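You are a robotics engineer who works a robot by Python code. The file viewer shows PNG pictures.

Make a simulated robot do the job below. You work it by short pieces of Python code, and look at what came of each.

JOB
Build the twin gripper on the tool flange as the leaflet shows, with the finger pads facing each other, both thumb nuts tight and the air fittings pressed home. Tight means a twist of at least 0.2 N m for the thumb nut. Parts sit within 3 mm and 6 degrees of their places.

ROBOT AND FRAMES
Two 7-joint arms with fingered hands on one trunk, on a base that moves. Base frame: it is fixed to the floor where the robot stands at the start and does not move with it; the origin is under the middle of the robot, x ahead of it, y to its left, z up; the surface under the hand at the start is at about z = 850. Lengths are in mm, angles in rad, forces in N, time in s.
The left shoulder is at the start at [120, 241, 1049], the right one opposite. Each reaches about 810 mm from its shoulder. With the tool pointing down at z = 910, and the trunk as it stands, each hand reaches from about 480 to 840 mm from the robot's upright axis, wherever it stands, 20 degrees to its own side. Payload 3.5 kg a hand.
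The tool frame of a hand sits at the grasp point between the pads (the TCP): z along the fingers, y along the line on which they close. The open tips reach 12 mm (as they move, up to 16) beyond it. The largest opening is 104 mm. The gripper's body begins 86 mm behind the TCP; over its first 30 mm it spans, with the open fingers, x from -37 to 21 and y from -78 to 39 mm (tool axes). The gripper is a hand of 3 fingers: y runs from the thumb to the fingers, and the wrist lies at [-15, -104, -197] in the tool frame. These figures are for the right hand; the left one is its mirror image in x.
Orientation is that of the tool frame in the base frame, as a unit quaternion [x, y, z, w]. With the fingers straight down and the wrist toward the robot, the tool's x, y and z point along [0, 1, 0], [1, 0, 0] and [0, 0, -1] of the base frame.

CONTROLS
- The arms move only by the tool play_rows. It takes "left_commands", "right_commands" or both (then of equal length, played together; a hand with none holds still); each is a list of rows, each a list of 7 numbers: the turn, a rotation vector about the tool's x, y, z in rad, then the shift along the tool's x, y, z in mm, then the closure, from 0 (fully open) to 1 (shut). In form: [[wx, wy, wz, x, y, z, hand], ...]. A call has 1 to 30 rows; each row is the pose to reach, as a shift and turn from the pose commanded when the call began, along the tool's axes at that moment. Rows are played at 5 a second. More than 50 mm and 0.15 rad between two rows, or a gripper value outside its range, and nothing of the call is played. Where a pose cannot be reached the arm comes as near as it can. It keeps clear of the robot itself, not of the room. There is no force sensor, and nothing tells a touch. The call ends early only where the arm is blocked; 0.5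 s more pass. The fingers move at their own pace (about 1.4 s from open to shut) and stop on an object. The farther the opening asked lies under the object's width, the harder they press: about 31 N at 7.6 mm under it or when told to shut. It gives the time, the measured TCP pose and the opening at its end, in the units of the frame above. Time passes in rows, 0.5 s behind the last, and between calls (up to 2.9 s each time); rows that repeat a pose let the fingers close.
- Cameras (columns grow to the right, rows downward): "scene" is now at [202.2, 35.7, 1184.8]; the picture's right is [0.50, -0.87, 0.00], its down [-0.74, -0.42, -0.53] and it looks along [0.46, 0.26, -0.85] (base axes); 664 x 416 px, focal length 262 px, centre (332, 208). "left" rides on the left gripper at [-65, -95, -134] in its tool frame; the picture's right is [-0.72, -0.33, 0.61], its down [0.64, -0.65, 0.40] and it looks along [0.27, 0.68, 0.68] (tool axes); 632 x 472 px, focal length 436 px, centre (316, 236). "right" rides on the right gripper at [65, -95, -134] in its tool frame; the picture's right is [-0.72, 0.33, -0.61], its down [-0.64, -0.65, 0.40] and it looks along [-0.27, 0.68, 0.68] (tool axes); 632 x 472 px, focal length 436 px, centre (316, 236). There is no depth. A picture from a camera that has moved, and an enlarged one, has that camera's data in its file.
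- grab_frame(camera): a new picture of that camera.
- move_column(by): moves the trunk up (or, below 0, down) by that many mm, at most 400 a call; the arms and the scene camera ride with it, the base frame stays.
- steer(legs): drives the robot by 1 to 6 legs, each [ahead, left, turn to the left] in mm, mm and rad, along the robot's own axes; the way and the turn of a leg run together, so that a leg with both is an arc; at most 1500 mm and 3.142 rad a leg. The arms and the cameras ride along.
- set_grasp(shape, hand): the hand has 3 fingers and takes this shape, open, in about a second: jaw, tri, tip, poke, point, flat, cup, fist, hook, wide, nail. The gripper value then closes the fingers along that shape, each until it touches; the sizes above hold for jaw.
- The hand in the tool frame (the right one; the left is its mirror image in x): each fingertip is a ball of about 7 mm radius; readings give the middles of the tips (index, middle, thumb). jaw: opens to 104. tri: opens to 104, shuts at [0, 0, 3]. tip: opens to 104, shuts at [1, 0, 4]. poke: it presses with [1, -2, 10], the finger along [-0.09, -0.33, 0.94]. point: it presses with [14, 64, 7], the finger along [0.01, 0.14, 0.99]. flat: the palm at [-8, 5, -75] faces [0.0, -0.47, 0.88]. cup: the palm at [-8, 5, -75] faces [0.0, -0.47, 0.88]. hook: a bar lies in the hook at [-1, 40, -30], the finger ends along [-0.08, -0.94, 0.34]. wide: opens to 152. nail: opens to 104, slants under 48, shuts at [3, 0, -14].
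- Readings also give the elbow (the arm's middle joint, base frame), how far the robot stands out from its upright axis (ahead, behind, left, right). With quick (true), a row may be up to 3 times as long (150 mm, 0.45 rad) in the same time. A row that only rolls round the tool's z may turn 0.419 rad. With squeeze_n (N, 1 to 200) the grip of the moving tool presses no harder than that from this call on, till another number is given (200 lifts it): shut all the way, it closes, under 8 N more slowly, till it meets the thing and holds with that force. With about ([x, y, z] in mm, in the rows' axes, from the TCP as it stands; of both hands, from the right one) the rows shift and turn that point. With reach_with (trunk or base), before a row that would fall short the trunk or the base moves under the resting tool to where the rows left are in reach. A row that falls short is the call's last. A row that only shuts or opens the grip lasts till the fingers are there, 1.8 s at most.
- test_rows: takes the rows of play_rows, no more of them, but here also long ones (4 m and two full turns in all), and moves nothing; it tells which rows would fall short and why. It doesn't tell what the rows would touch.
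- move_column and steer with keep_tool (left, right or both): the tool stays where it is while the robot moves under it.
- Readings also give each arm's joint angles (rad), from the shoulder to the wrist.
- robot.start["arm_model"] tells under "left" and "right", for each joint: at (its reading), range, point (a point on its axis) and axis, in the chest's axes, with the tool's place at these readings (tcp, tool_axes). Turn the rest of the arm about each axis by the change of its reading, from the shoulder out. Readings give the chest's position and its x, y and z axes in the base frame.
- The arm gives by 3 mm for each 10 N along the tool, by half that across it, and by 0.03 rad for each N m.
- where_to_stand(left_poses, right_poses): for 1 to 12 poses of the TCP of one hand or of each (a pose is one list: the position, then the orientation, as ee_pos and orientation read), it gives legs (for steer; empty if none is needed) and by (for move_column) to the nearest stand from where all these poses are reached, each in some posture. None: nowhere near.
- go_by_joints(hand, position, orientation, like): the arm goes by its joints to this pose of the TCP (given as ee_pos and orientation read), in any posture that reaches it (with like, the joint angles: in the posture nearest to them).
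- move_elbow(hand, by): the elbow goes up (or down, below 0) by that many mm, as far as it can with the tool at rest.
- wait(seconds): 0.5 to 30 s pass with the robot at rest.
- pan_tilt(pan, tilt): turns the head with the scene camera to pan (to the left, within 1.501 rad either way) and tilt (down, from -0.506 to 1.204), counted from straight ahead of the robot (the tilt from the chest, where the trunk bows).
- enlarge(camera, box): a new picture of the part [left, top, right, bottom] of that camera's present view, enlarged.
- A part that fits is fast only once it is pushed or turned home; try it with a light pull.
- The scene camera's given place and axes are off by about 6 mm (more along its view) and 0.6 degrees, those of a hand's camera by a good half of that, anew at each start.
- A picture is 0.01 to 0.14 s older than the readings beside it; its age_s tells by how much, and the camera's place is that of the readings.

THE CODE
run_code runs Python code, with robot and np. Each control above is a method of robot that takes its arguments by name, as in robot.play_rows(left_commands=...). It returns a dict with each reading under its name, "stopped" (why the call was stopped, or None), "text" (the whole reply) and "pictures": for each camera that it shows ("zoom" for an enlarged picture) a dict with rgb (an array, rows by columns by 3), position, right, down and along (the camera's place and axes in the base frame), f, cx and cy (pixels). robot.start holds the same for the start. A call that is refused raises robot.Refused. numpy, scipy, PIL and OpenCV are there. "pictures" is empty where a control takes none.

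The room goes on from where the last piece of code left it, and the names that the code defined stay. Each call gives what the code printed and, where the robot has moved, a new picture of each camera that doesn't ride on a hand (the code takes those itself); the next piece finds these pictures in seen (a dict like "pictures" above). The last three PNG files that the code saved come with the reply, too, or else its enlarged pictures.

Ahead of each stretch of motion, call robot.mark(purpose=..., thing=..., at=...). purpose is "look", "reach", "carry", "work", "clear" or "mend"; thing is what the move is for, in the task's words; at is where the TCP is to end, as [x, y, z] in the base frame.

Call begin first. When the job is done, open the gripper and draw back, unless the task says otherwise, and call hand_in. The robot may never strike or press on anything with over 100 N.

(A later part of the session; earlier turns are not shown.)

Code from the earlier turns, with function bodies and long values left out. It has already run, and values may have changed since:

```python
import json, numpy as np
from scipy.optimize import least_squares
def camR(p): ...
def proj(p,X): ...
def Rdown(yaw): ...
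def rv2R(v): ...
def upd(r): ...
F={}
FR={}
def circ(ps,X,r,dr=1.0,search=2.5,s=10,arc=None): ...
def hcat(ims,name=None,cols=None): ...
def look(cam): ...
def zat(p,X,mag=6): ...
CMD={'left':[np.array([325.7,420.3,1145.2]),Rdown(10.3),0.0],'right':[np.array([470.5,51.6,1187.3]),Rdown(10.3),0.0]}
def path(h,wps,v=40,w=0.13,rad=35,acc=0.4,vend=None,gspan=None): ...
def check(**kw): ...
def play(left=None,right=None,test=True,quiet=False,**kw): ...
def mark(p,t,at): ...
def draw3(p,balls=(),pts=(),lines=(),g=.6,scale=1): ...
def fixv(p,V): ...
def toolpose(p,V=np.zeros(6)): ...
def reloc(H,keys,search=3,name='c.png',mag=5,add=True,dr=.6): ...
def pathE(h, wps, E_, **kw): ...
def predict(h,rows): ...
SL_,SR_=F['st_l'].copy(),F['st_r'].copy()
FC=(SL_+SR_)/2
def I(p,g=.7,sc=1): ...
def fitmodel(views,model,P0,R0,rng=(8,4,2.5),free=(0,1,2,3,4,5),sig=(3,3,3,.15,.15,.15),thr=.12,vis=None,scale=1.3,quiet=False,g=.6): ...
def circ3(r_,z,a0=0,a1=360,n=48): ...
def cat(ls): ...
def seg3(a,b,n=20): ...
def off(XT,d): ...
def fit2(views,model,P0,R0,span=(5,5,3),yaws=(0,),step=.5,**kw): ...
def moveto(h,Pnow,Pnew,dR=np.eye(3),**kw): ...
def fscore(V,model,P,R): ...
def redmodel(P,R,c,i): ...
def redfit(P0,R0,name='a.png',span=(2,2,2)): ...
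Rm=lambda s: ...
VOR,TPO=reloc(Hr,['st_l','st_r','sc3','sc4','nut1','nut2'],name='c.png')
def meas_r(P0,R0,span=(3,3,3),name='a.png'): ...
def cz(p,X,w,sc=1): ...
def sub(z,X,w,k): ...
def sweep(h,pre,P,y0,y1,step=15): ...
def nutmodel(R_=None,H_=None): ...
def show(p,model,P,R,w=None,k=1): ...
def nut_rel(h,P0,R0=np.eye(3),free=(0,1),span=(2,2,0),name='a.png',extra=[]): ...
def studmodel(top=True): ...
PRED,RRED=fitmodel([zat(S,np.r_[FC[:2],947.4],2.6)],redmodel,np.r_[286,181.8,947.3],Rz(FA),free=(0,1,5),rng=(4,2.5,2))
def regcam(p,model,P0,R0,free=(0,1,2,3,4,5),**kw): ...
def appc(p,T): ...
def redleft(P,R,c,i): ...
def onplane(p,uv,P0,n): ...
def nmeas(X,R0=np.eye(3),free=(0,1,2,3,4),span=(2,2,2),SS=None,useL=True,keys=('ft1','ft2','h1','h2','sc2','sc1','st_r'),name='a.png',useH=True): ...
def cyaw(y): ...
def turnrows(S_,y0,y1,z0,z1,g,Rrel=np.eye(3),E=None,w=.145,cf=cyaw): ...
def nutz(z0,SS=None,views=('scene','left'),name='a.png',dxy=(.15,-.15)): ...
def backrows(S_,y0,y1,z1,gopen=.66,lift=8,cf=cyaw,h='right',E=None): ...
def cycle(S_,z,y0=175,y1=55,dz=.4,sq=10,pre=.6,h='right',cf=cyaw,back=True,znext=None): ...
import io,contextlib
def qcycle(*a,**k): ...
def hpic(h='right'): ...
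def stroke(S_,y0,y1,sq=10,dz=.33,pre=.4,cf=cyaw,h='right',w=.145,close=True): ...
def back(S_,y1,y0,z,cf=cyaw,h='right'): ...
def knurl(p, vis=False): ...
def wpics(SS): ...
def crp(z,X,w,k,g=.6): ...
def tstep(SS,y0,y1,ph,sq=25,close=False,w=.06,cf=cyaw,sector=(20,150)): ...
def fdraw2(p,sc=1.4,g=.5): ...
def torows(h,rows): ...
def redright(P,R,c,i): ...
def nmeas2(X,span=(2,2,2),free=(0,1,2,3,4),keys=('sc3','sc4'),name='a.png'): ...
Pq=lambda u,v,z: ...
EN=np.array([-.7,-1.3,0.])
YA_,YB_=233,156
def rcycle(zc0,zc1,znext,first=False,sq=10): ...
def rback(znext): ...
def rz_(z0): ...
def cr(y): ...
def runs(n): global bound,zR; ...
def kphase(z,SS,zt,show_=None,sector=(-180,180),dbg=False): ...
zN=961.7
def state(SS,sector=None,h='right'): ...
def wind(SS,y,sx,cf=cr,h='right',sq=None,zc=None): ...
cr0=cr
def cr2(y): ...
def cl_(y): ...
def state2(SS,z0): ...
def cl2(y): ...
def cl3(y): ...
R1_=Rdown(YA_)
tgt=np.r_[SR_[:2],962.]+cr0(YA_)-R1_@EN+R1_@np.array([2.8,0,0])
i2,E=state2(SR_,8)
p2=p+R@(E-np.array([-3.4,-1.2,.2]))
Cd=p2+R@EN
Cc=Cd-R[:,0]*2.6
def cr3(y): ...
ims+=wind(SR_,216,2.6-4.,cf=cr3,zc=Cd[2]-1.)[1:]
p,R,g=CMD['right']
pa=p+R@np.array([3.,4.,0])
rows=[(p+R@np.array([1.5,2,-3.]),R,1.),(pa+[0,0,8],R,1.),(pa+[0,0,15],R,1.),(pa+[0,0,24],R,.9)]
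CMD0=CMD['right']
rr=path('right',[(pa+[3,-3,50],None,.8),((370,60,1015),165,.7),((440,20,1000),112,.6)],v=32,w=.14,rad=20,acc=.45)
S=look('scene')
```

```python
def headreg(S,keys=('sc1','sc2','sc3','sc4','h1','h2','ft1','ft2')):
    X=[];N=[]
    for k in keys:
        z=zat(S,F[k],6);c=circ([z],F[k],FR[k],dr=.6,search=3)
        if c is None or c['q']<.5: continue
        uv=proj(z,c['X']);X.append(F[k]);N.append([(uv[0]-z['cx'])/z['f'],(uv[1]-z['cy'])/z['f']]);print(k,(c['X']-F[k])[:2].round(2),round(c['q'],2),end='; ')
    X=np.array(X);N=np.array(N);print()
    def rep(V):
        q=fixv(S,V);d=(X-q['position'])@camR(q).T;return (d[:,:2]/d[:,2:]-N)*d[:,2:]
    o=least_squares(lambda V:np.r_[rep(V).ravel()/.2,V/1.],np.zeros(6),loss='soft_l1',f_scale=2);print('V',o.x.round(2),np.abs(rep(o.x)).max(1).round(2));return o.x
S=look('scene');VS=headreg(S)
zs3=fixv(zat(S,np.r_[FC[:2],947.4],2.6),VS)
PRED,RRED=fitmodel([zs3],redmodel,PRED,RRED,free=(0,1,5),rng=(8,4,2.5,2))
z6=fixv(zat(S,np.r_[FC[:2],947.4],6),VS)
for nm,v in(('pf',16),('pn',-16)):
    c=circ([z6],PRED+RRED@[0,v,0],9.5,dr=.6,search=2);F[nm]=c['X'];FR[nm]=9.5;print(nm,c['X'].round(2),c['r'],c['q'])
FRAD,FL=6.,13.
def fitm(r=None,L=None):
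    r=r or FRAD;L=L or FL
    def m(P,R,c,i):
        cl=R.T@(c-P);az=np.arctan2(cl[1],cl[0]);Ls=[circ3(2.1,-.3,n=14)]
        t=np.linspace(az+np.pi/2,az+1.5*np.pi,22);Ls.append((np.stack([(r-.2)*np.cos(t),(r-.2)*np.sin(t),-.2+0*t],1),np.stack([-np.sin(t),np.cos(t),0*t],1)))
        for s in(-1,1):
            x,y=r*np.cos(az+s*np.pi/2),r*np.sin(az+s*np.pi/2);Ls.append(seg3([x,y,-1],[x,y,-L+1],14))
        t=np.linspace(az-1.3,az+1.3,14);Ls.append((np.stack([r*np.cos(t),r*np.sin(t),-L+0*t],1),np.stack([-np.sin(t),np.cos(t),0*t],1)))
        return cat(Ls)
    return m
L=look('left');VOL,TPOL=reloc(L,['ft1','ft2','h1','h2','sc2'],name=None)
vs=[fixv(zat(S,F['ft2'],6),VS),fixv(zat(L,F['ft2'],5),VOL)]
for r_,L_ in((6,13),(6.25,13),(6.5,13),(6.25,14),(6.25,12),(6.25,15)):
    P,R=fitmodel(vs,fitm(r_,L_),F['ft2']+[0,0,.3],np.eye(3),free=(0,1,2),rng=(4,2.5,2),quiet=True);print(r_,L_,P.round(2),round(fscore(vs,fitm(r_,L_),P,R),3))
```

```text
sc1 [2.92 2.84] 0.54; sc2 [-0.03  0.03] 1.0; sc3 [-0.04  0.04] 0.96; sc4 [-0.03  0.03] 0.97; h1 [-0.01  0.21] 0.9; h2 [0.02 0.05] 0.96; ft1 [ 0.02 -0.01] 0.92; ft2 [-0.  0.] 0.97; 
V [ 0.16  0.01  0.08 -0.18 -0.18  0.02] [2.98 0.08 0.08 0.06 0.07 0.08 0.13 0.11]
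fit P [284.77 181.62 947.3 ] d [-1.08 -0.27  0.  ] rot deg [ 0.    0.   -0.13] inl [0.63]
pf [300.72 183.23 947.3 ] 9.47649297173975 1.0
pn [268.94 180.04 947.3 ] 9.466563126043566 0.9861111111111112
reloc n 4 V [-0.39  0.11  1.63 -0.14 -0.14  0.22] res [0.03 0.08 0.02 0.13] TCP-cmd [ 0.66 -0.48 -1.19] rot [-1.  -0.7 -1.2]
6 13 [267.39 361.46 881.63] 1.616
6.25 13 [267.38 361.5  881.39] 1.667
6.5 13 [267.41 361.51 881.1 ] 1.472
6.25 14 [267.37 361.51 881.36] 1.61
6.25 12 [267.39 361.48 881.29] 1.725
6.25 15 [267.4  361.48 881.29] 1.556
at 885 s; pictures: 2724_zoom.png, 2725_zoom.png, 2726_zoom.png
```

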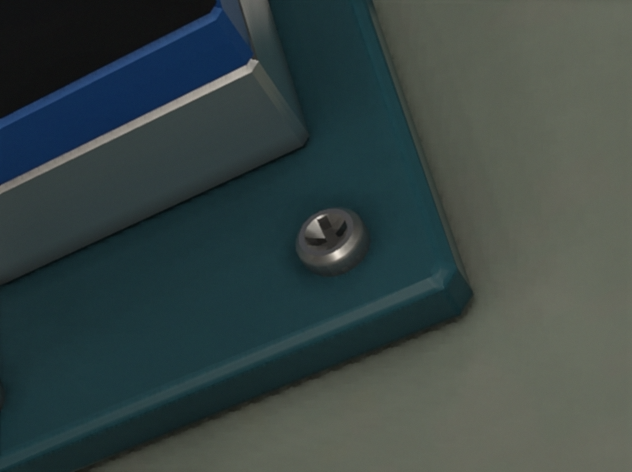

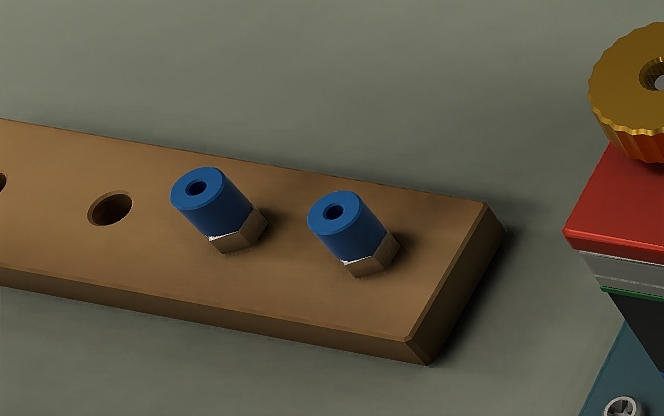

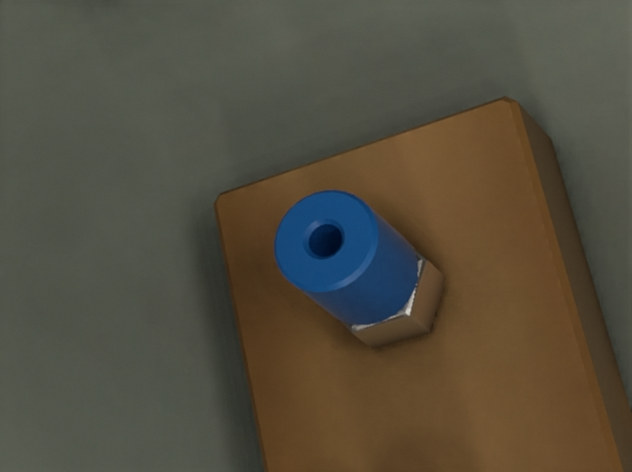

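```python
FRAD,FL=6.15,12.3
GT=np.array([-.8,-1.8,-1.5])   # fitting top in the left tool frame
T2=np.r_[F['ft2'][:2],881.3];T1=np.r_[F['ft1'][:2],881.3]
for yw in(-45,-125,-135):
    R=Rdown(yw);pp=T2-R@GT;rl=path('left',[(pp+[0,0,45],yw),(pp,yw,.75)],v=25,w=.13,rad=20)
    print(yw,check(left=rl),end=' ');predict('left',rl)
for yw in(-165,-172,-180):
    R=Rdown(yw);pp=T2-Rdown(-125)@GT;rl=path('left',[(pp,-125,.75),(pp+[0,0,60],-128),((290,260,1010),-150),(F['pf']+[0,0,60],yw),(F['pf']+[0,0,18],yw)],v=40,w=.14,rad=20)
    print(yw,check(left=rl),end=' ');predict('left',rl)
```

```text
-45 ['every row is in reach'] min clear post/leaflet/stud, elbow z [  52.  299.   92. 1058.] end q [ 1.82  1.54 -1.45  2.47  1.68 -0.99 -0.05] elbow [ -17.  613. 1058.]
-125 ['every row is in reach'] min clear post/leaflet/stud, elbow z [  29.  229.   82. 1047.] end q [ 1.76  1.12 -1.39  2.    2.22 -1.6  -1.43] elbow [ 109.  593. 1047.]
-135 ['every row is in reach'] min clear post/leaflet/stud, elbow z [  26.  219.   79. 1045.] end q [ 1.76  1.06 -1.39  1.97  2.22 -1.7  -1.55] elbow [ 126.  586. 1045.]
-165 ['every row is in reach'] min clear post/leaflet/stud, elbow z [  29.  214.   86. 1052.] end q [ 1.95  0.33 -1.35  1.66  2.36 -1.84 -1.53] elbow [ 275.  433. 1093.]
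-172 ['every row is in reach'] min clear post/leaflet/stud, elbow z [  29.  215.   86. 1052.] end q [ 1.95  0.29 -1.35  1.64  2.36 -1.91 -1.61] elbow [ 280.  422. 1092.]
-180 ['every row is in reach'] min clear post/leaflet/stud, elbow z [  29.  217.   86. 1052.] end q [ 1.97  0.25 -1.37  1.62  2.36 -1.97 -1.72] elbow [ 283.  411. 1097.]
at 885 s; pictures: scene
```

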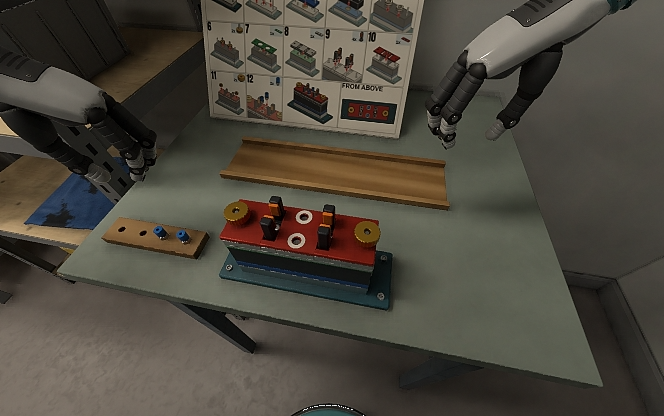

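```python
Rf2=Rdown(-120);pp=T2-Rf2@GT
mark('reach','air fitting',pp)
upd(robot.set_grasp(shape='tip',hand='left'));CMD['left'][2]=0
rl=path('left',[(pp+[0,0,45],-120,.6),(pp+[0,0,17],-120,.72)],v=25,w=.135,rad=15,vend=5)
print(len(rl),check(left=rl));predict('left',rl)
play(left=rl,squeeze_n=200)
def fit_rel(P0,R0=np.eye(3),free=(0,1),span=(3,3,0),keys=None,name='a.png',head=True):
    H=look('left');V=np.zeros(6);TP=toolpose(H)
    if keys: V,TP=reloc(H,list(keys),name=None)
    zh=fixv(zat(H,P0-[0,0,8],3.5),V);vs=[zh]
    zs=zat(look('scene'),P0-[0,0,8],6)
    if head: vs.append(zs)
    P,R=fit2(vs,fitm(),P0,R0,span=span,free=free,sig=(3,3,3,.15,.15,.1));E=TP[1].T@(P-TP[0]);n=TP[1].T@R[:,2]
    print('top in tool',E.round(2),'axis in tool',n.round(3),'axis',R[:,2].round(3));hcat([show(v,fitm(),P,R,None,1.3) for v in(zh,zs)],name);return E,n,P,R
E,n,Pf_,Rf_=fit_rel(T2,keys=('ft2','ft1','h1','h2','sc2','sc1'))
```

```text
12 ['every row is in reach']
min clear post/leaflet/stud, elbow z [  30.  240.   88. 1053.] end q [ 1.79  1.14 -1.37  2.01  2.25 -1.59 -1.35] elbow [ 102.  596. 1053.]
t=888.4 n=12 left cmd [267.1 359.6 896.8] err [-0.8  0.6  1.1] rot [ 1. -2.  4.] gap 28.3 tips [[-1.0, 17.8, 3.8], [9.4, -3.5, -47.9], [0.6, -19.1, 2.2]] elbow [101.5, 597.0, 1042.9] q [1.737, 1.14, -1.306, 2.019, 2.234, -1.6, -1.332]
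{"left joints allow a turn about the tool's z of": [2.269, -1.396]}
reloc n 3 V [-0.69 -1.76  1.82  0.29 -0.15  0.04] res [0.05 0.06 0.09] TCP-cmd [-1.61 -1.79 -1.13] rot [ 0.2 -0.2  1.1]
fit P [267.31 361.4  881.3 ] d [-0.03 -0.11  0.  ] rot deg [0. 0. 0.] inl [0.76, 0.42]
top in tool [-0.27 -4.04 14.38] axis in tool [ 0. -0. -1.] axis [0. 0. 1.]
at 888 s; pictures: scene, a.png
```

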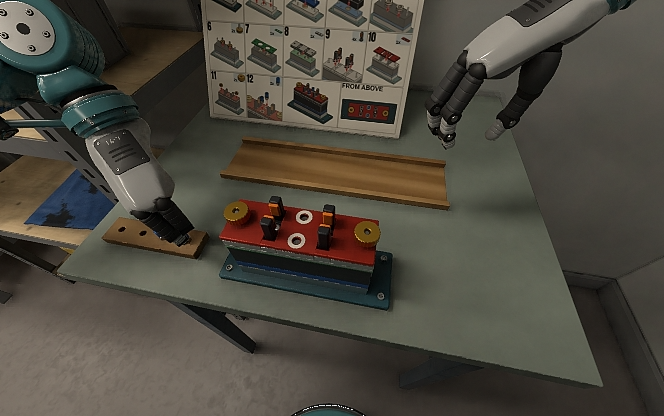

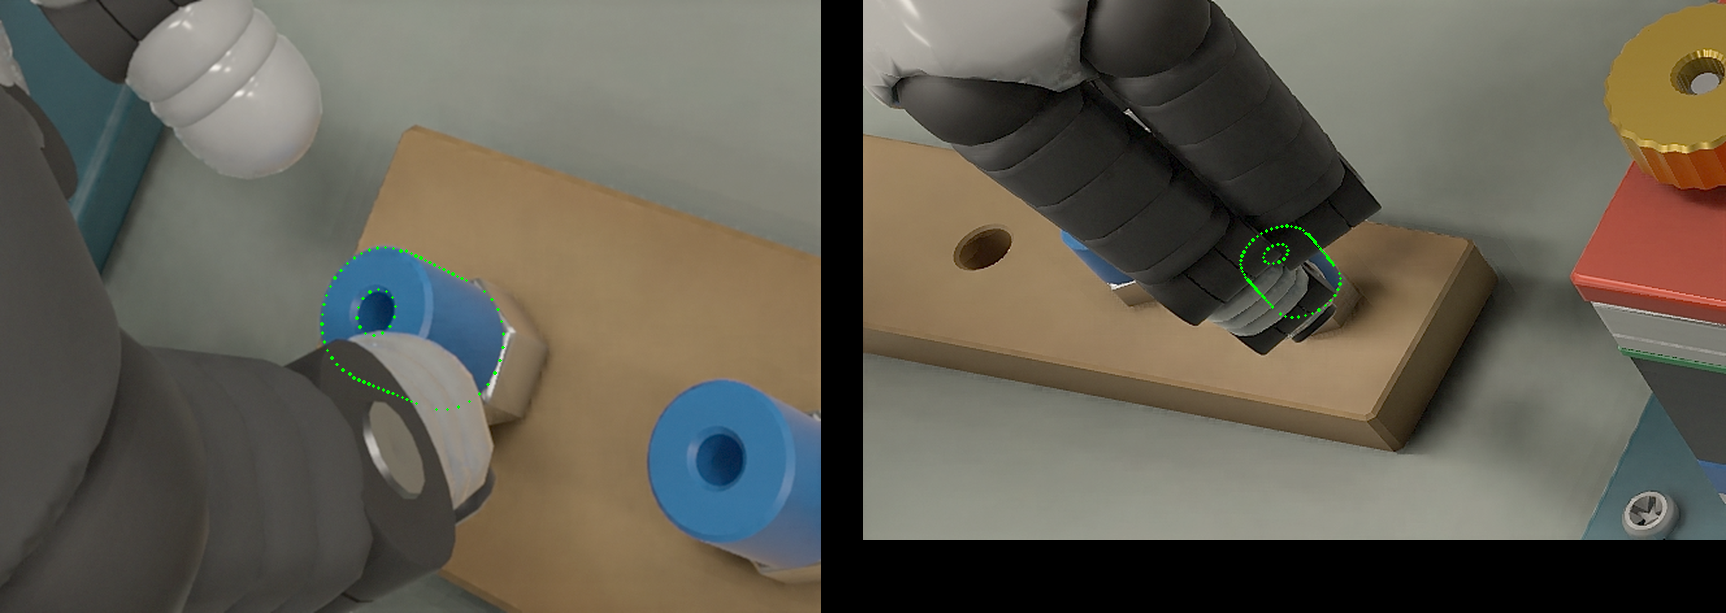

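```python
GT=np.array([-.9,-2.3,-1.5])
def tpick(E):
    p,R,g=CMD['left'];p2=p+R@(E-GT)
    with contextlib.redirect_stdout(io.StringIO()): play(left=path('left',[(p2+[0,0,9],None),(p2,None,.76)],v=6,rad=3,vend=2),quiet=True)
    play(left=[(p2,R,1.)]*4,test=False,squeeze_n=5)
tpick(E)
E,n,Pf_,Rf_=fit_rel(T2,keys=('ft1','h1','h2','sc2','sc1'),head=False,span=(2,2,0))
```

```text
t=891.5 n=4 left cmd [268.5 360.7 880.9] err [-0.   0.4  0.3] rot [ 1. -2.  4.] gap 8.0 tips [[-1.0, 10.9, 4.0], [9.3, -2.6, -53.3], [-0.2, -12.2, 2.3]] elbow [100.5, 593.5, 1043.2] q [1.702, 1.143, -1.318, 2.016, 2.203, -1.581, -1.361]
{"left joints allow a turn about the tool's z of": [2.269, -1.396]}
reloc n 2 V [ 0.43 -2.97  1.38  0.25 -0.   -0.08] res [0.09 0.07] TCP-cmd [-1.43 -1.16 -0.68] rot [ 1.5 -3.   2.5]
fit P [267.4  360.25 881.3 ] d [ 0.06 -0.26  0.  ] rot deg [0. 0. 0.] inl [0.67]
top in tool [-0.09 -0.73 -1.05] axis in tool [ 0.002 -0.003 -1.   ] axis [0. 0. 1.]
at 892 s; pictures: scene, a.png
```

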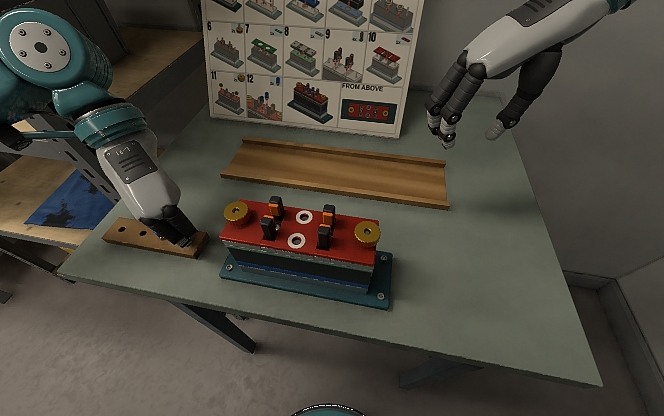

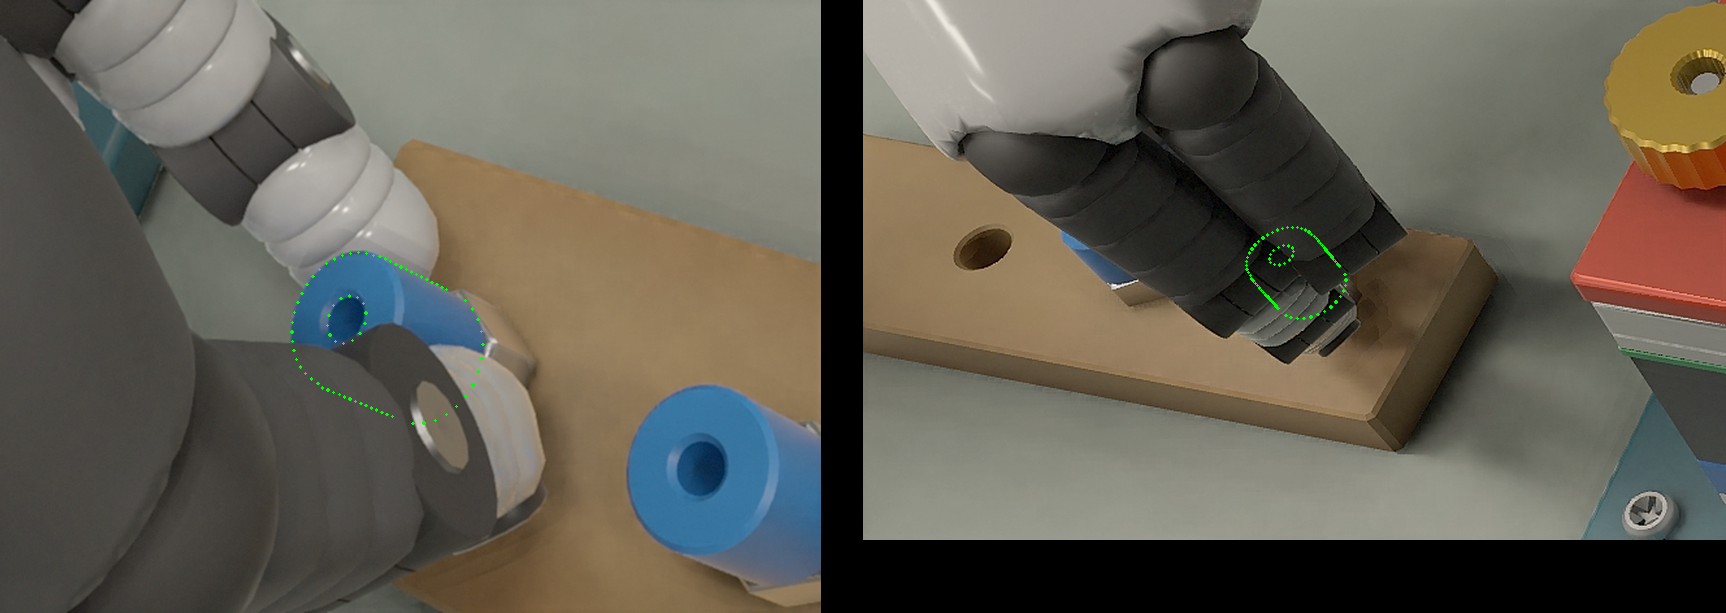

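```python
p,R,g=CMD['left']
mark('carry','air fitting',F['pf']+[0,0,20])
play(left=path('left',[(p+[0,0,22],None)],v=6))
E,n,Pf_,Rf_=fit_rel(Pf_+[0,0,22],keys=('ft1','h1','h2','sc2','sc1'),head=False,span=(2,2,1),free=(0,1,2,3,4))
```

```text
t=893.0 n=6 left cmd [268.5 360.7 902.9] err [-0.6 -0.2 -0.1] rot [ 1. -2.  4.] gap 8.0 tips [[-1.0, 10.9, 4.0], [8.9, -2.4, -56.1], [-0.2, -12.2, 2.3]] elbow [103.2, 597.9, 1046.4] q [1.737, 1.134, -1.286, 2.009, 2.243, -1.618, -1.325]
{"left joints allow a turn about the tool's z of": [2.269, -1.396]}
reloc n 2 V [-0.69 -2.5   1.33  0.27 -0.17 -0.04] res [0.02 0.05] TCP-cmd [-1.52 -1.99 -1.36] rot [-1.9 -1.9  0.9]
fit P [267.48 359.54 903.03] d [ 0.08 -1.21 -1.27] rot deg [ 1.62 -0.36  0.  ] inl [0.68]
top in tool [ 0.   -0.9  -1.46] axis in tool [ 0.011  0.028 -1.   ] axis [-0.006 -0.028  1.   ]
at 893 s; pictures: scene, a.png
```

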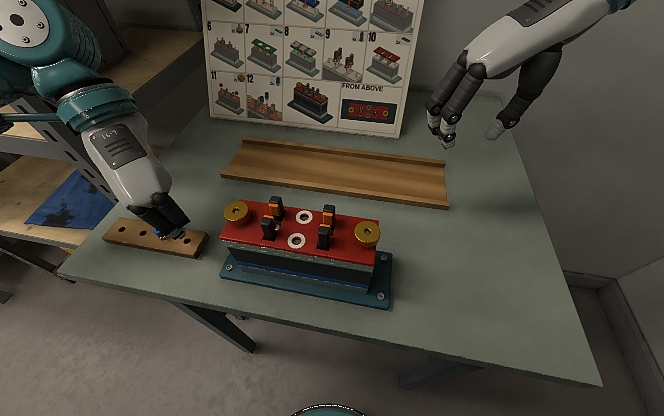

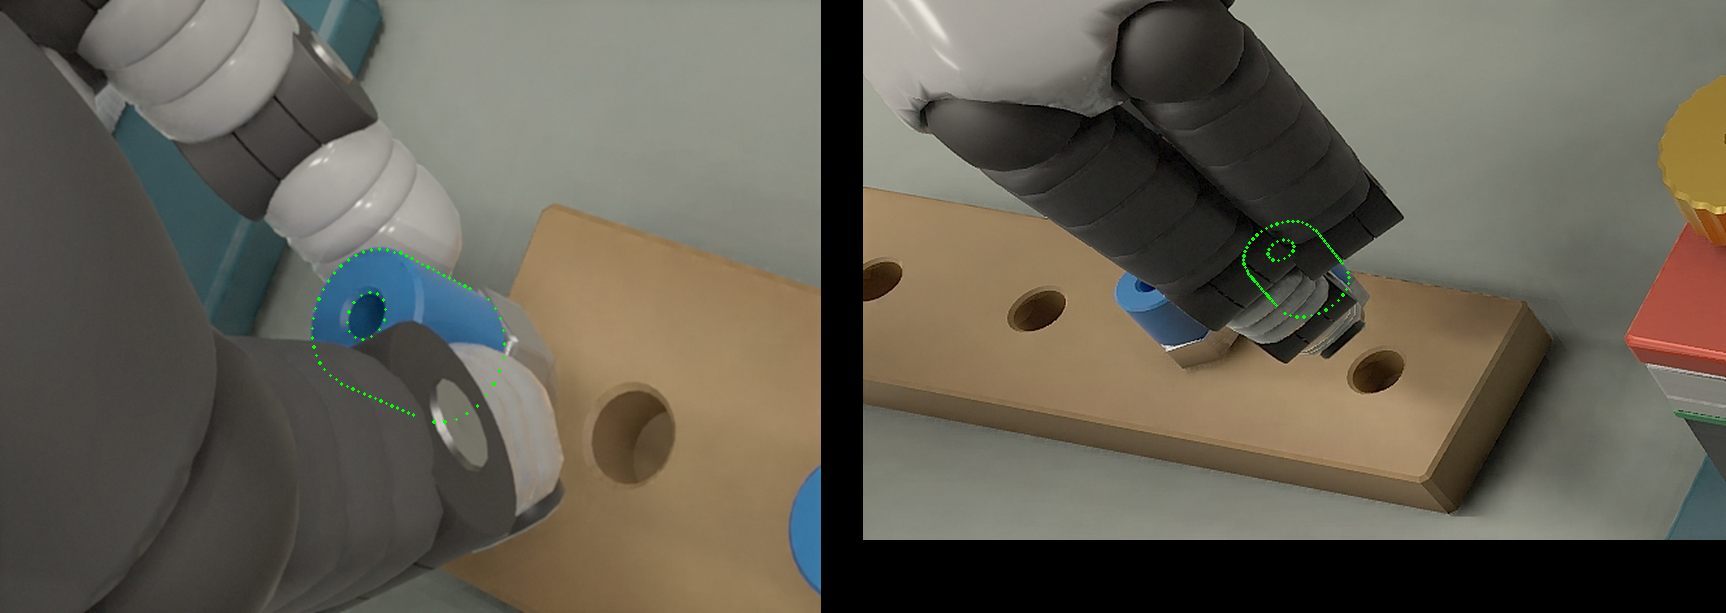

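```python
EF=E.copy();p,R,g=CMD['left'];Rp=Rdown(-174);c_=np.array([2.,1.,1.])
hv=F['pf']+[0,0,31]+c_
rl=pathE('left',[(p+R@EF+[2,-4,75],-126),((292,255,1018),-160),(hv+[0,0,34],Rp),(hv,Rp)],EF,v=32,w=.13,rad=22,vend=4,acc=.3)
print(len(rl),check(left=rl));predict('left',rl)
play(left=rl)
def fmeas3(X,R0=np.eye(3),PP=None,span=(3,3,3),free=(0,1,2,3,4),name='a.png',useS=True,useR=True,keys=('pf','pn')):
    PP=F['pf'] if PP is None else PP
    H=look('left');V,TP=reloc(H,list(keys),name=None);allv=[fixv(zat(H,X-[0,0,12],3),V),fixv(zat(look('right'),X-[0,0,14],6),VOR),zat(look('scene'),X-[0,0,12],6)]
    vs=[v for v,u in zip(allv,(1,useR,useS)) if u]
    P,R=fit2(vs,fitm(),X,R0,span=span,free=free,sig=(3,3,3,.15,.15,.1))
    print('top-port',(P-PP).round(2),'stem tip-port',(P-26*R[:,2]-PP).round(2),'axis',R[:,2].round(3),'in tool',(TP[1].T@(P-TP[0])).round(2))
    t=np.linspace(0,2*np.pi,30);ringp=list(PP+np.stack([9.47*np.cos(t),9.47*np.sin(t),0*t],1))
    hcat([draw3(v,pts=list(P+fitm()(P,R,v['position'],0)[0]@R.T)+ringp) for v in allv],name);return P,R,TP
Hr=look('right');VOR,TPO=reloc(Hr,['pf','sc3','sc4','sc1'],name='c.png')
Pf_,Rf_,TP=fmeas3(hv-c_)
```

```text
15 ['every row is in reach']
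min clear post/leaflet/stud, elbow z [  46.  218.   95. 1050.] end q [ 1.94  0.27 -1.3   1.61  2.36 -1.97 -1.61] elbow [ 282.  416. 1091.]
t=896.4 n=15 left cmd [301.8 184.1 977.8] err [ 0.7 -0.2 -1.1] rot [-3.  3.  3.] gap 8.0 tips [[-1.0, 10.9, 4.0], [8.9, -2.4, -56.1], [-0.2, -12.2, 2.3]] elbow [278.5, 418.0, 1102.9] q [1.984, 0.279, -1.358, 1.611, 2.388, -1.93, -1.644]
{"left joints allow a turn about the tool's z of": [1.396, -5.236]}
reloc n 1 V [-0.6  -2.32 -0.63  0.47 -0.26  0.16] res [0.05] TCP-cmd [-1.37 -0.01  0.34] rot [-3.1  0.5  1.1]
reloc n 2 V [-1.87 -1.18  0.95  0.17 -0.23  0.04] res [0.15 0.11] TCP-cmd [-2.23 -1.23  0.14] rot [-1.5  0.9  2.9]
fit P [299.57 182.17 978.11] d [-0.14 -0.06 -0.19] rot deg [-1.33 -0.09  0.  ] inl [0.67, 0.59, 0.21]
top-port [-1.14 -1.06 30.81] stem tip-port [-1.1  -1.66  4.82] axis [-0.002  0.023  1.   ] in tool [ 0.73  0.1  -0.14]
at 896 s; pictures: scene, c.png, a.png
```

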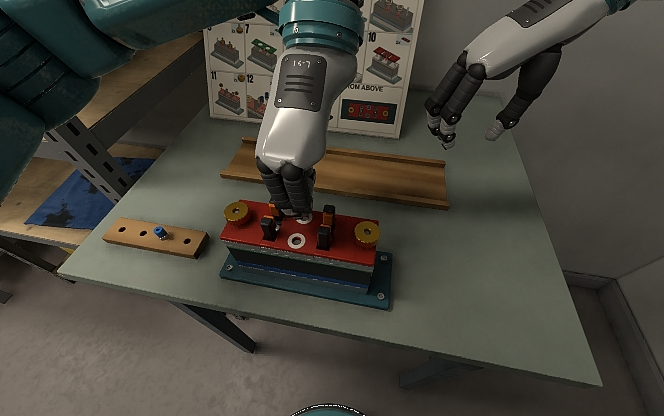

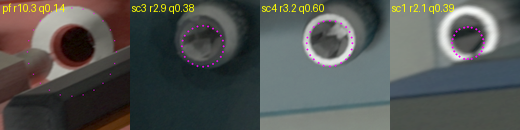

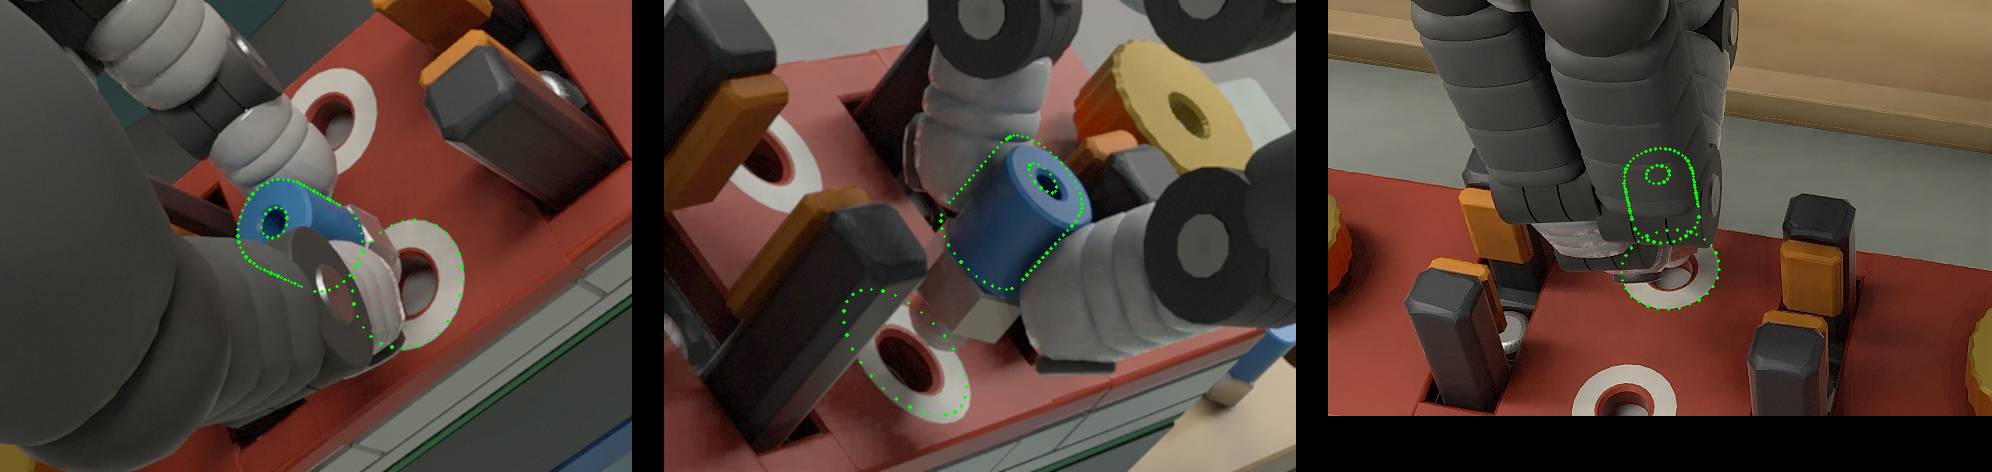

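```python
PC=(F['pf']+F['pn'])/2
def portmodel(P,R,c,i): return cat([off(circ3(r_,0,n=n_),F[k]-PC) for k in('pf','pn') for r_,n_ in((9.47,48),(5.0,24))])
def regp(p,rng=(9,5,3)):
    P,R=fitmodel([p],portmodel,PC,np.eye(3),free=(0,1),rng=rng,quiet=True);q=dict(p);q['position']=p['position']-(P-PC);return q,(P-PC)[:2].round(2)
def fmeas3(X,R0=np.eye(3),PP=None,span=(3,3,3),free=(0,1,2,3,4),name='a.png',useS=False,useR=True,keys=('pf','pn'),dR=None):
    global DPR
    PP=F['pf'] if PP is None else PP
    H=look('left');V,TP=reloc(H,list(keys),name=None);zl=fixv(zat(H,X-[0,0,12],3),V)
    zr=fixv(zat(look('right'),X-[0,0,16],6),VOR)
    if dR is None: zr,d=regp(zr);print('right shift',d);DPR=np.r_[d,0]
    else: zr['position']=zr['position']-dR
    allv=[zl,zr,zat(look('scene'),X-[0,0,12],6)]
    vs=[v for v,u in zip(allv,(1,useR,useS)) if u]
    P,R=fit2(vs,fitm(),X,R0,span=span,free=free,sig=(3,3,3,.15,.15,.1))
    print('top-port',(P-PP).round(2),'stem tip-port',(P-26*R[:,2]-PP).round(2),'axis',R[:,2].round(3),'in tool',(TP[1].T@(P-TP[0])).round(2))
    hcat([draw3(v,pts=list(P+fitm()(P,R,v['position'],0)[0]@R.T)+list(PC+portmodel(0,0,0,0)[0][::2])) for v in allv],name);return P,R,TP
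Pf_,Rf_,TP=fmeas3(Pf_)
```

```text
reloc n 2 V [-1.87 -1.18  0.95  0.17 -0.23  0.03] res [0.15 0.11] TCP-cmd [-2.23 -1.23  0.14] rot [-1.5  0.9  2.9]
right shift [ 1.27 -0.12]
fit P [299.66 182.12 978.32] d [ 0.09 -0.05  0.21] rot deg [0.28 1.02 0.  ] inl [0.71, 0.91]
top-port [-1.06 -1.11 31.02] stem tip-port [-1.52 -0.98  5.03] axis [ 0.018 -0.005  1.   ] in tool [ 0.79  0.02 -0.35]
at 896 s; pictures: a.png
```

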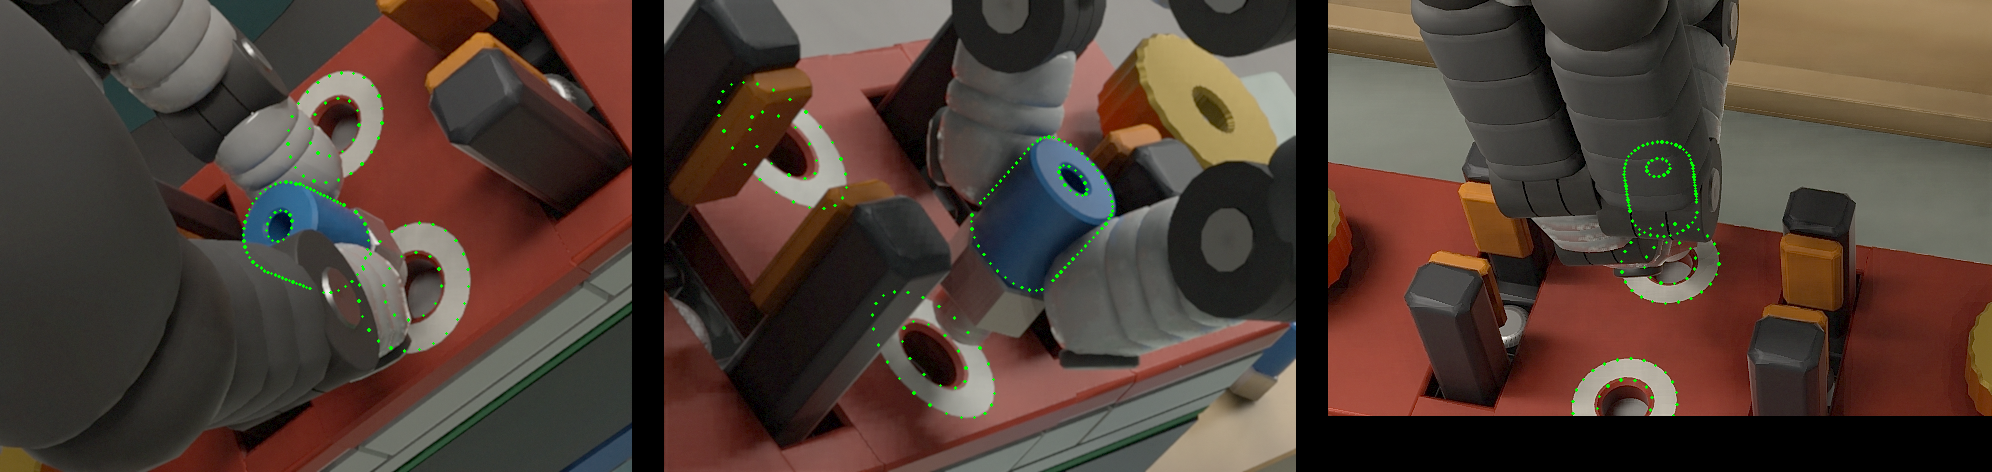

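```python
B0=Pf_-26*Rf_[:,2];dR=rv2R(np.array([-.003,-.014,0]))
play(left=moveto('left',B0,F['pf']+[0,0,1.2],dR,v=2,w=.02))
Pf_,Rf_,TP=fmeas3(F['pf']+[0,0,27.2])
zr=fixv(zat(look('right'),F['pf']+[0,0,8],6),VOR);zr['position']=zr['position']-DPR
pts=[];t=np.linspace(0,2*np.pi,24)
for r_,z_ in((3.9,-24),(3.9,-26),(7.2,-18),(7.2,-20)): pts+=list(Pf_+np.stack([r_*np.cos(t),r_*np.sin(t),z_+0*t],1)@Rf_.T)
u,v=proj(zr,F['pf']+[0,0,8])*3
hcat([draw3(zr,pts=pts,scale=3).crop((u-350,v-350,u+350,v+350)),I(zr,.5,3).crop((u-350,v-350,u+350,v+350))],'b.png')
```

```text
t=897.8 n=5 left cmd [303.  185.2 974. ] err [-0.2  0.1  1. ] rot [-0. -2.  6.] gap 8.0 tips [[-1.0, 10.9, 4.0], [8.9, -2.4, -56.1], [-1.5, -11.3, 2.9]] elbow [279.8, 421.5, 1102.6] q [1.979, 0.288, -1.356, 1.628, 2.368, -1.922, -1.646]
{"left joints allow a turn about the tool's z of": [1.396, -5.236]}
Traceback (most recent call last):
  File "code326", line 8, in fmeas3
    H=look('left');V,TP=reloc(H,list(keys),name=None);zl=fixv(zat(H,X-[0,0,12],3),V)
                        ~~~~~^^^^^^^^^^^^^^^^^^^^^^^^
  File "code45", line 16, in reloc
    o=least_squares(lambda V:np.r_[rep(V).ravel()/.15,V/np.array([.8]*3+[.8]*3)],np.zeros(6),loss='soft_l1',f_scale=2)
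  File "code45", line 16, in <lambda>
    o=least_squares(lambda V:np.r_[rep(V).ravel()/.15,V/np.array([.8]*3+[.8]*3)],np.zeros(6),loss='soft_l1',f_scale=2)
                                   ~~~^^^
  File "code45", line 15, in rep
    q=fixv(H,V);d=(X-q['position'])@camR(q).T;return (d[:,:2]/d[:,2:]-N)*d[:,2:]
                   ~^~~~~~~~~~~~~~
ValueError: operands could not be broadcast together with shapes (0,) (3,)
at 898 s; pictures: scene, 2799_zoom.png, 2800_zoom.png
```

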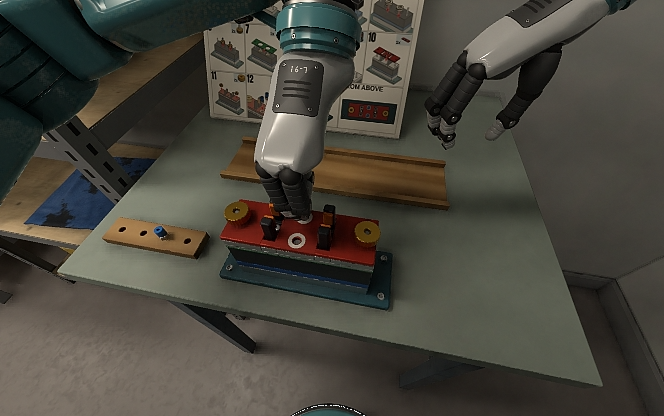

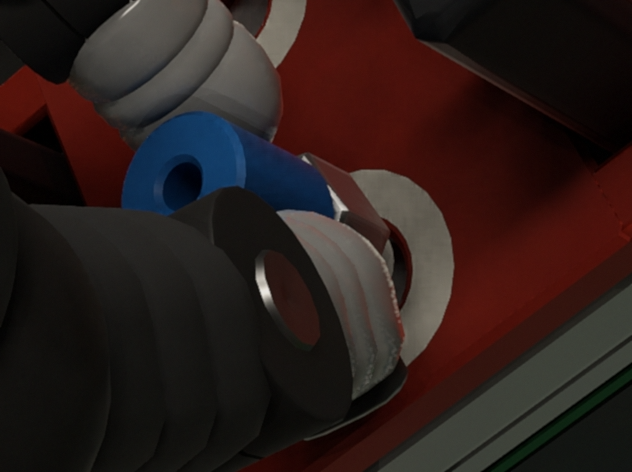

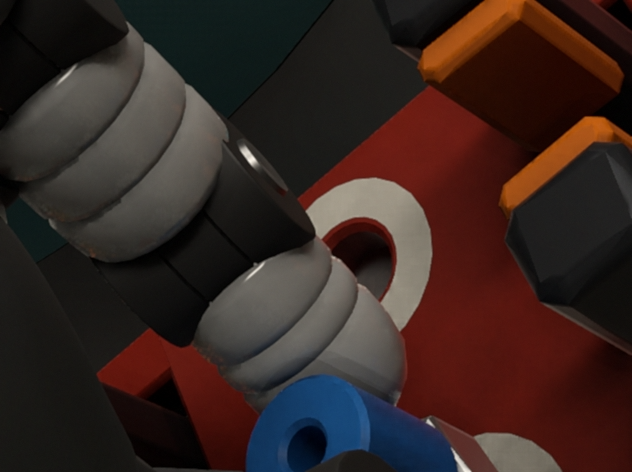

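```python
VL0=np.array([-1.87,-1.18,.95,.17,-.23,.03])
def regp(p,span=2.5):
    P,R=fit2([p],portmodel,PC,np.eye(3),span=(span,span,0),step=.25,free=(0,1),rng=(4,2.5),quiet=True);q=dict(p);q['position']=p['position']-(P-PC);return q,(P-PC)[:2].round(2)
def fmeas3(X,R0=np.eye(3),PP=None,span=(3,3,3),free=(0,1,2,3,4),name='a.png',useS=False,useR=True,dR=None):
    global DPR
    PP=F['pf'] if PP is None else PP
    H=look('left');zl,dl=regp(fixv(zat(H,X-[0,0,14],3),VL0));TP=toolpose(H,VL0);TP=(TP[0]-np.r_[dl,0],TP[1])
    zr=fixv(zat(look('right'),X-[0,0,16],6),VOR)
    if dR is None: zr,d=regp(zr);DPR=np.r_[d,0]
    else: zr['position']=zr['position']-dR
    print('shifts',dl,DPR[:2])
    allv=[zl,zr,zat(look('scene'),X-[0,0,12],6)]
    vs=[v for v,u in zip(allv,(1,useR,useS)) if u]
    P,R=fit2(vs,fitm(),X,R0,span=span,free=free,sig=(3,3,3,.15,.15,.1))
    print('top-port',(P-PP).round(2),'stem tip-port',(P-26*R[:,2]-PP).round(2),'axis',R[:,2].round(3),'in tool',(TP[1].T@(P-TP[0])).round(2))
    hcat([draw3(v,pts=list(P+fitm()(P,R,v['position'],0)[0]@R.T)+list(PC+portmodel(0,0,0,0)[0][::2])) for v in allv],name);return P,R,allv
Pf_,Rf_,allv=fmeas3(F['pf']+[0,0,27.2])
zr=allv[1];pts=[];t=np.linspace(0,2*np.pi,24)
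for r_,z_ in((3.9,-26),(7.2,-20)): pts+=list(Pf_+np.stack([r_*np.cos(t),r_*np.sin(t),z_+0*t],1)@Rf_.T)
u,v=proj(zr,F['pf']+[0,0,8])*3
hcat([draw3(zr,pts=pts,scale=3).crop((u-350,v-350,u+350,v+350)),I(zr,.5,3).crop((u-350,v-350,u+350,v+350))],'b.png')
```

```text
shifts [2.58 0.8 ] [ 1.48 -0.19]
fit P [300.14 183.95 974.66] d [-0.08 -0.28  0.16] rot deg [ 0.56 -0.98  0.  ] inl [0.64, 0.85]
top-port [-0.58  0.72 27.36] stem tip-port [-0.14  0.97  1.36] axis [-0.017 -0.01   1.   ] in tool [-0.16 -0.62 -1.27]
at 898 s; pictures: a.png, b.png
```

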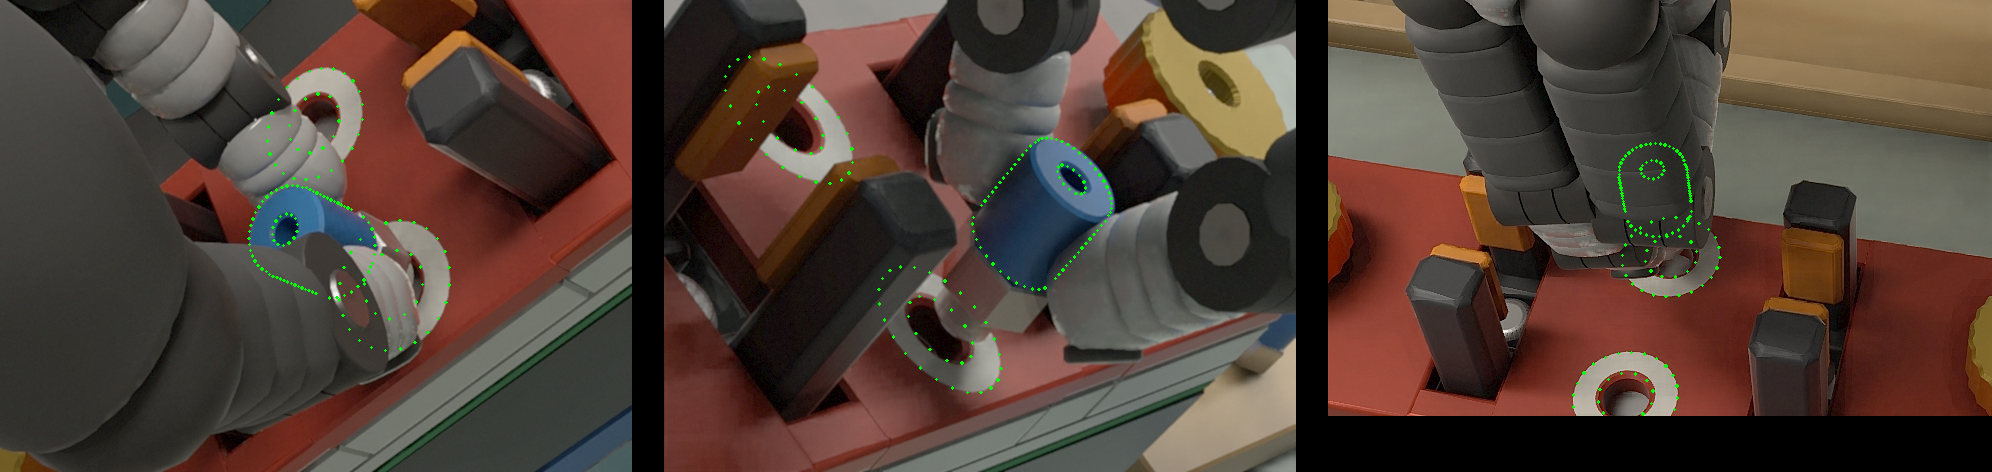

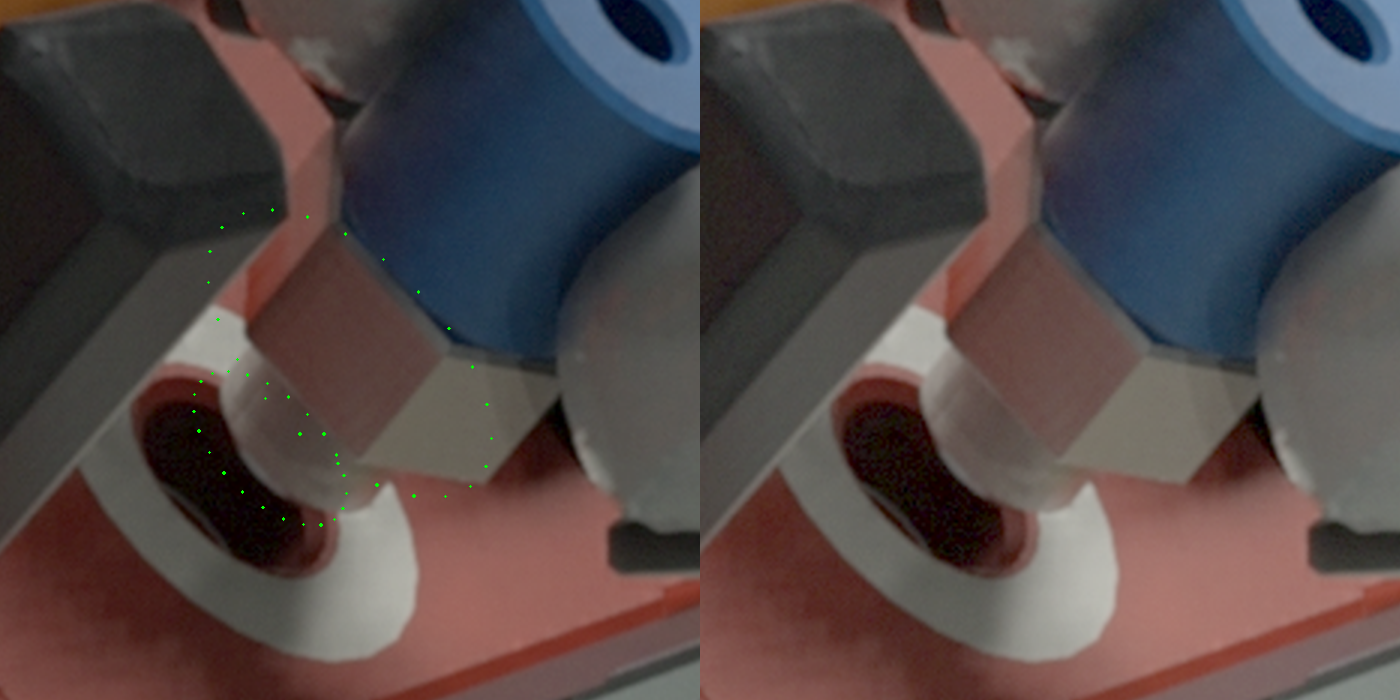

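```python
p,R,g=CMD['left']
play(left=path('left',[(p+[.3,-.8,-1.8],None),(p+[.3,-.8,-6.3],None)],v=1.6,rad=.5))
Pf_,Rf_,allv=fmeas3(F['pf']+[0,0,22],span=(2,2,3))
def stemview(zr,PP,name='b.png'):
    u,v=proj(zr,PP+[0,0,8])*3;I(zr,.5,3).crop((u-350,v-350,u+350,v+350)).save(name)
stemview(allv[1],F['pf'])
```

```text
t=899.6 n=7 left cmd [303.3 184.4 967.7] err [ 0.2  0.7 -1.8] rot [-1.  1.  3.] gap 7.9 tips [[-1.0, 10.9, 4.0], [8.9, -2.4, -56.1], [0.2, -11.3, 3.6]] elbow [280.1, 422.2, 1099.2] q [1.965, 0.288, -1.361, 1.632, 2.356, -1.916, -1.649]
{"left joints allow a turn about the tool's z of": [1.396, -5.236]}
shifts [ 0.93 -0.17] [ 1.43 -0.23]
fit P [300.73 183.32 968.28] d [ 0.01  0.09 -0.02] rot deg [-1.35  0.02  0.  ] inl [0.64, 0.83]
top-port [1.000e-02 9.000e-02 2.098e+01] stem tip-port [ 0.   -0.52 -5.01] axis [0.    0.024 1.   ] in tool [ 0.42 -0.14 -0.57]
at 900 s; pictures: scene, a.png, b.png
```

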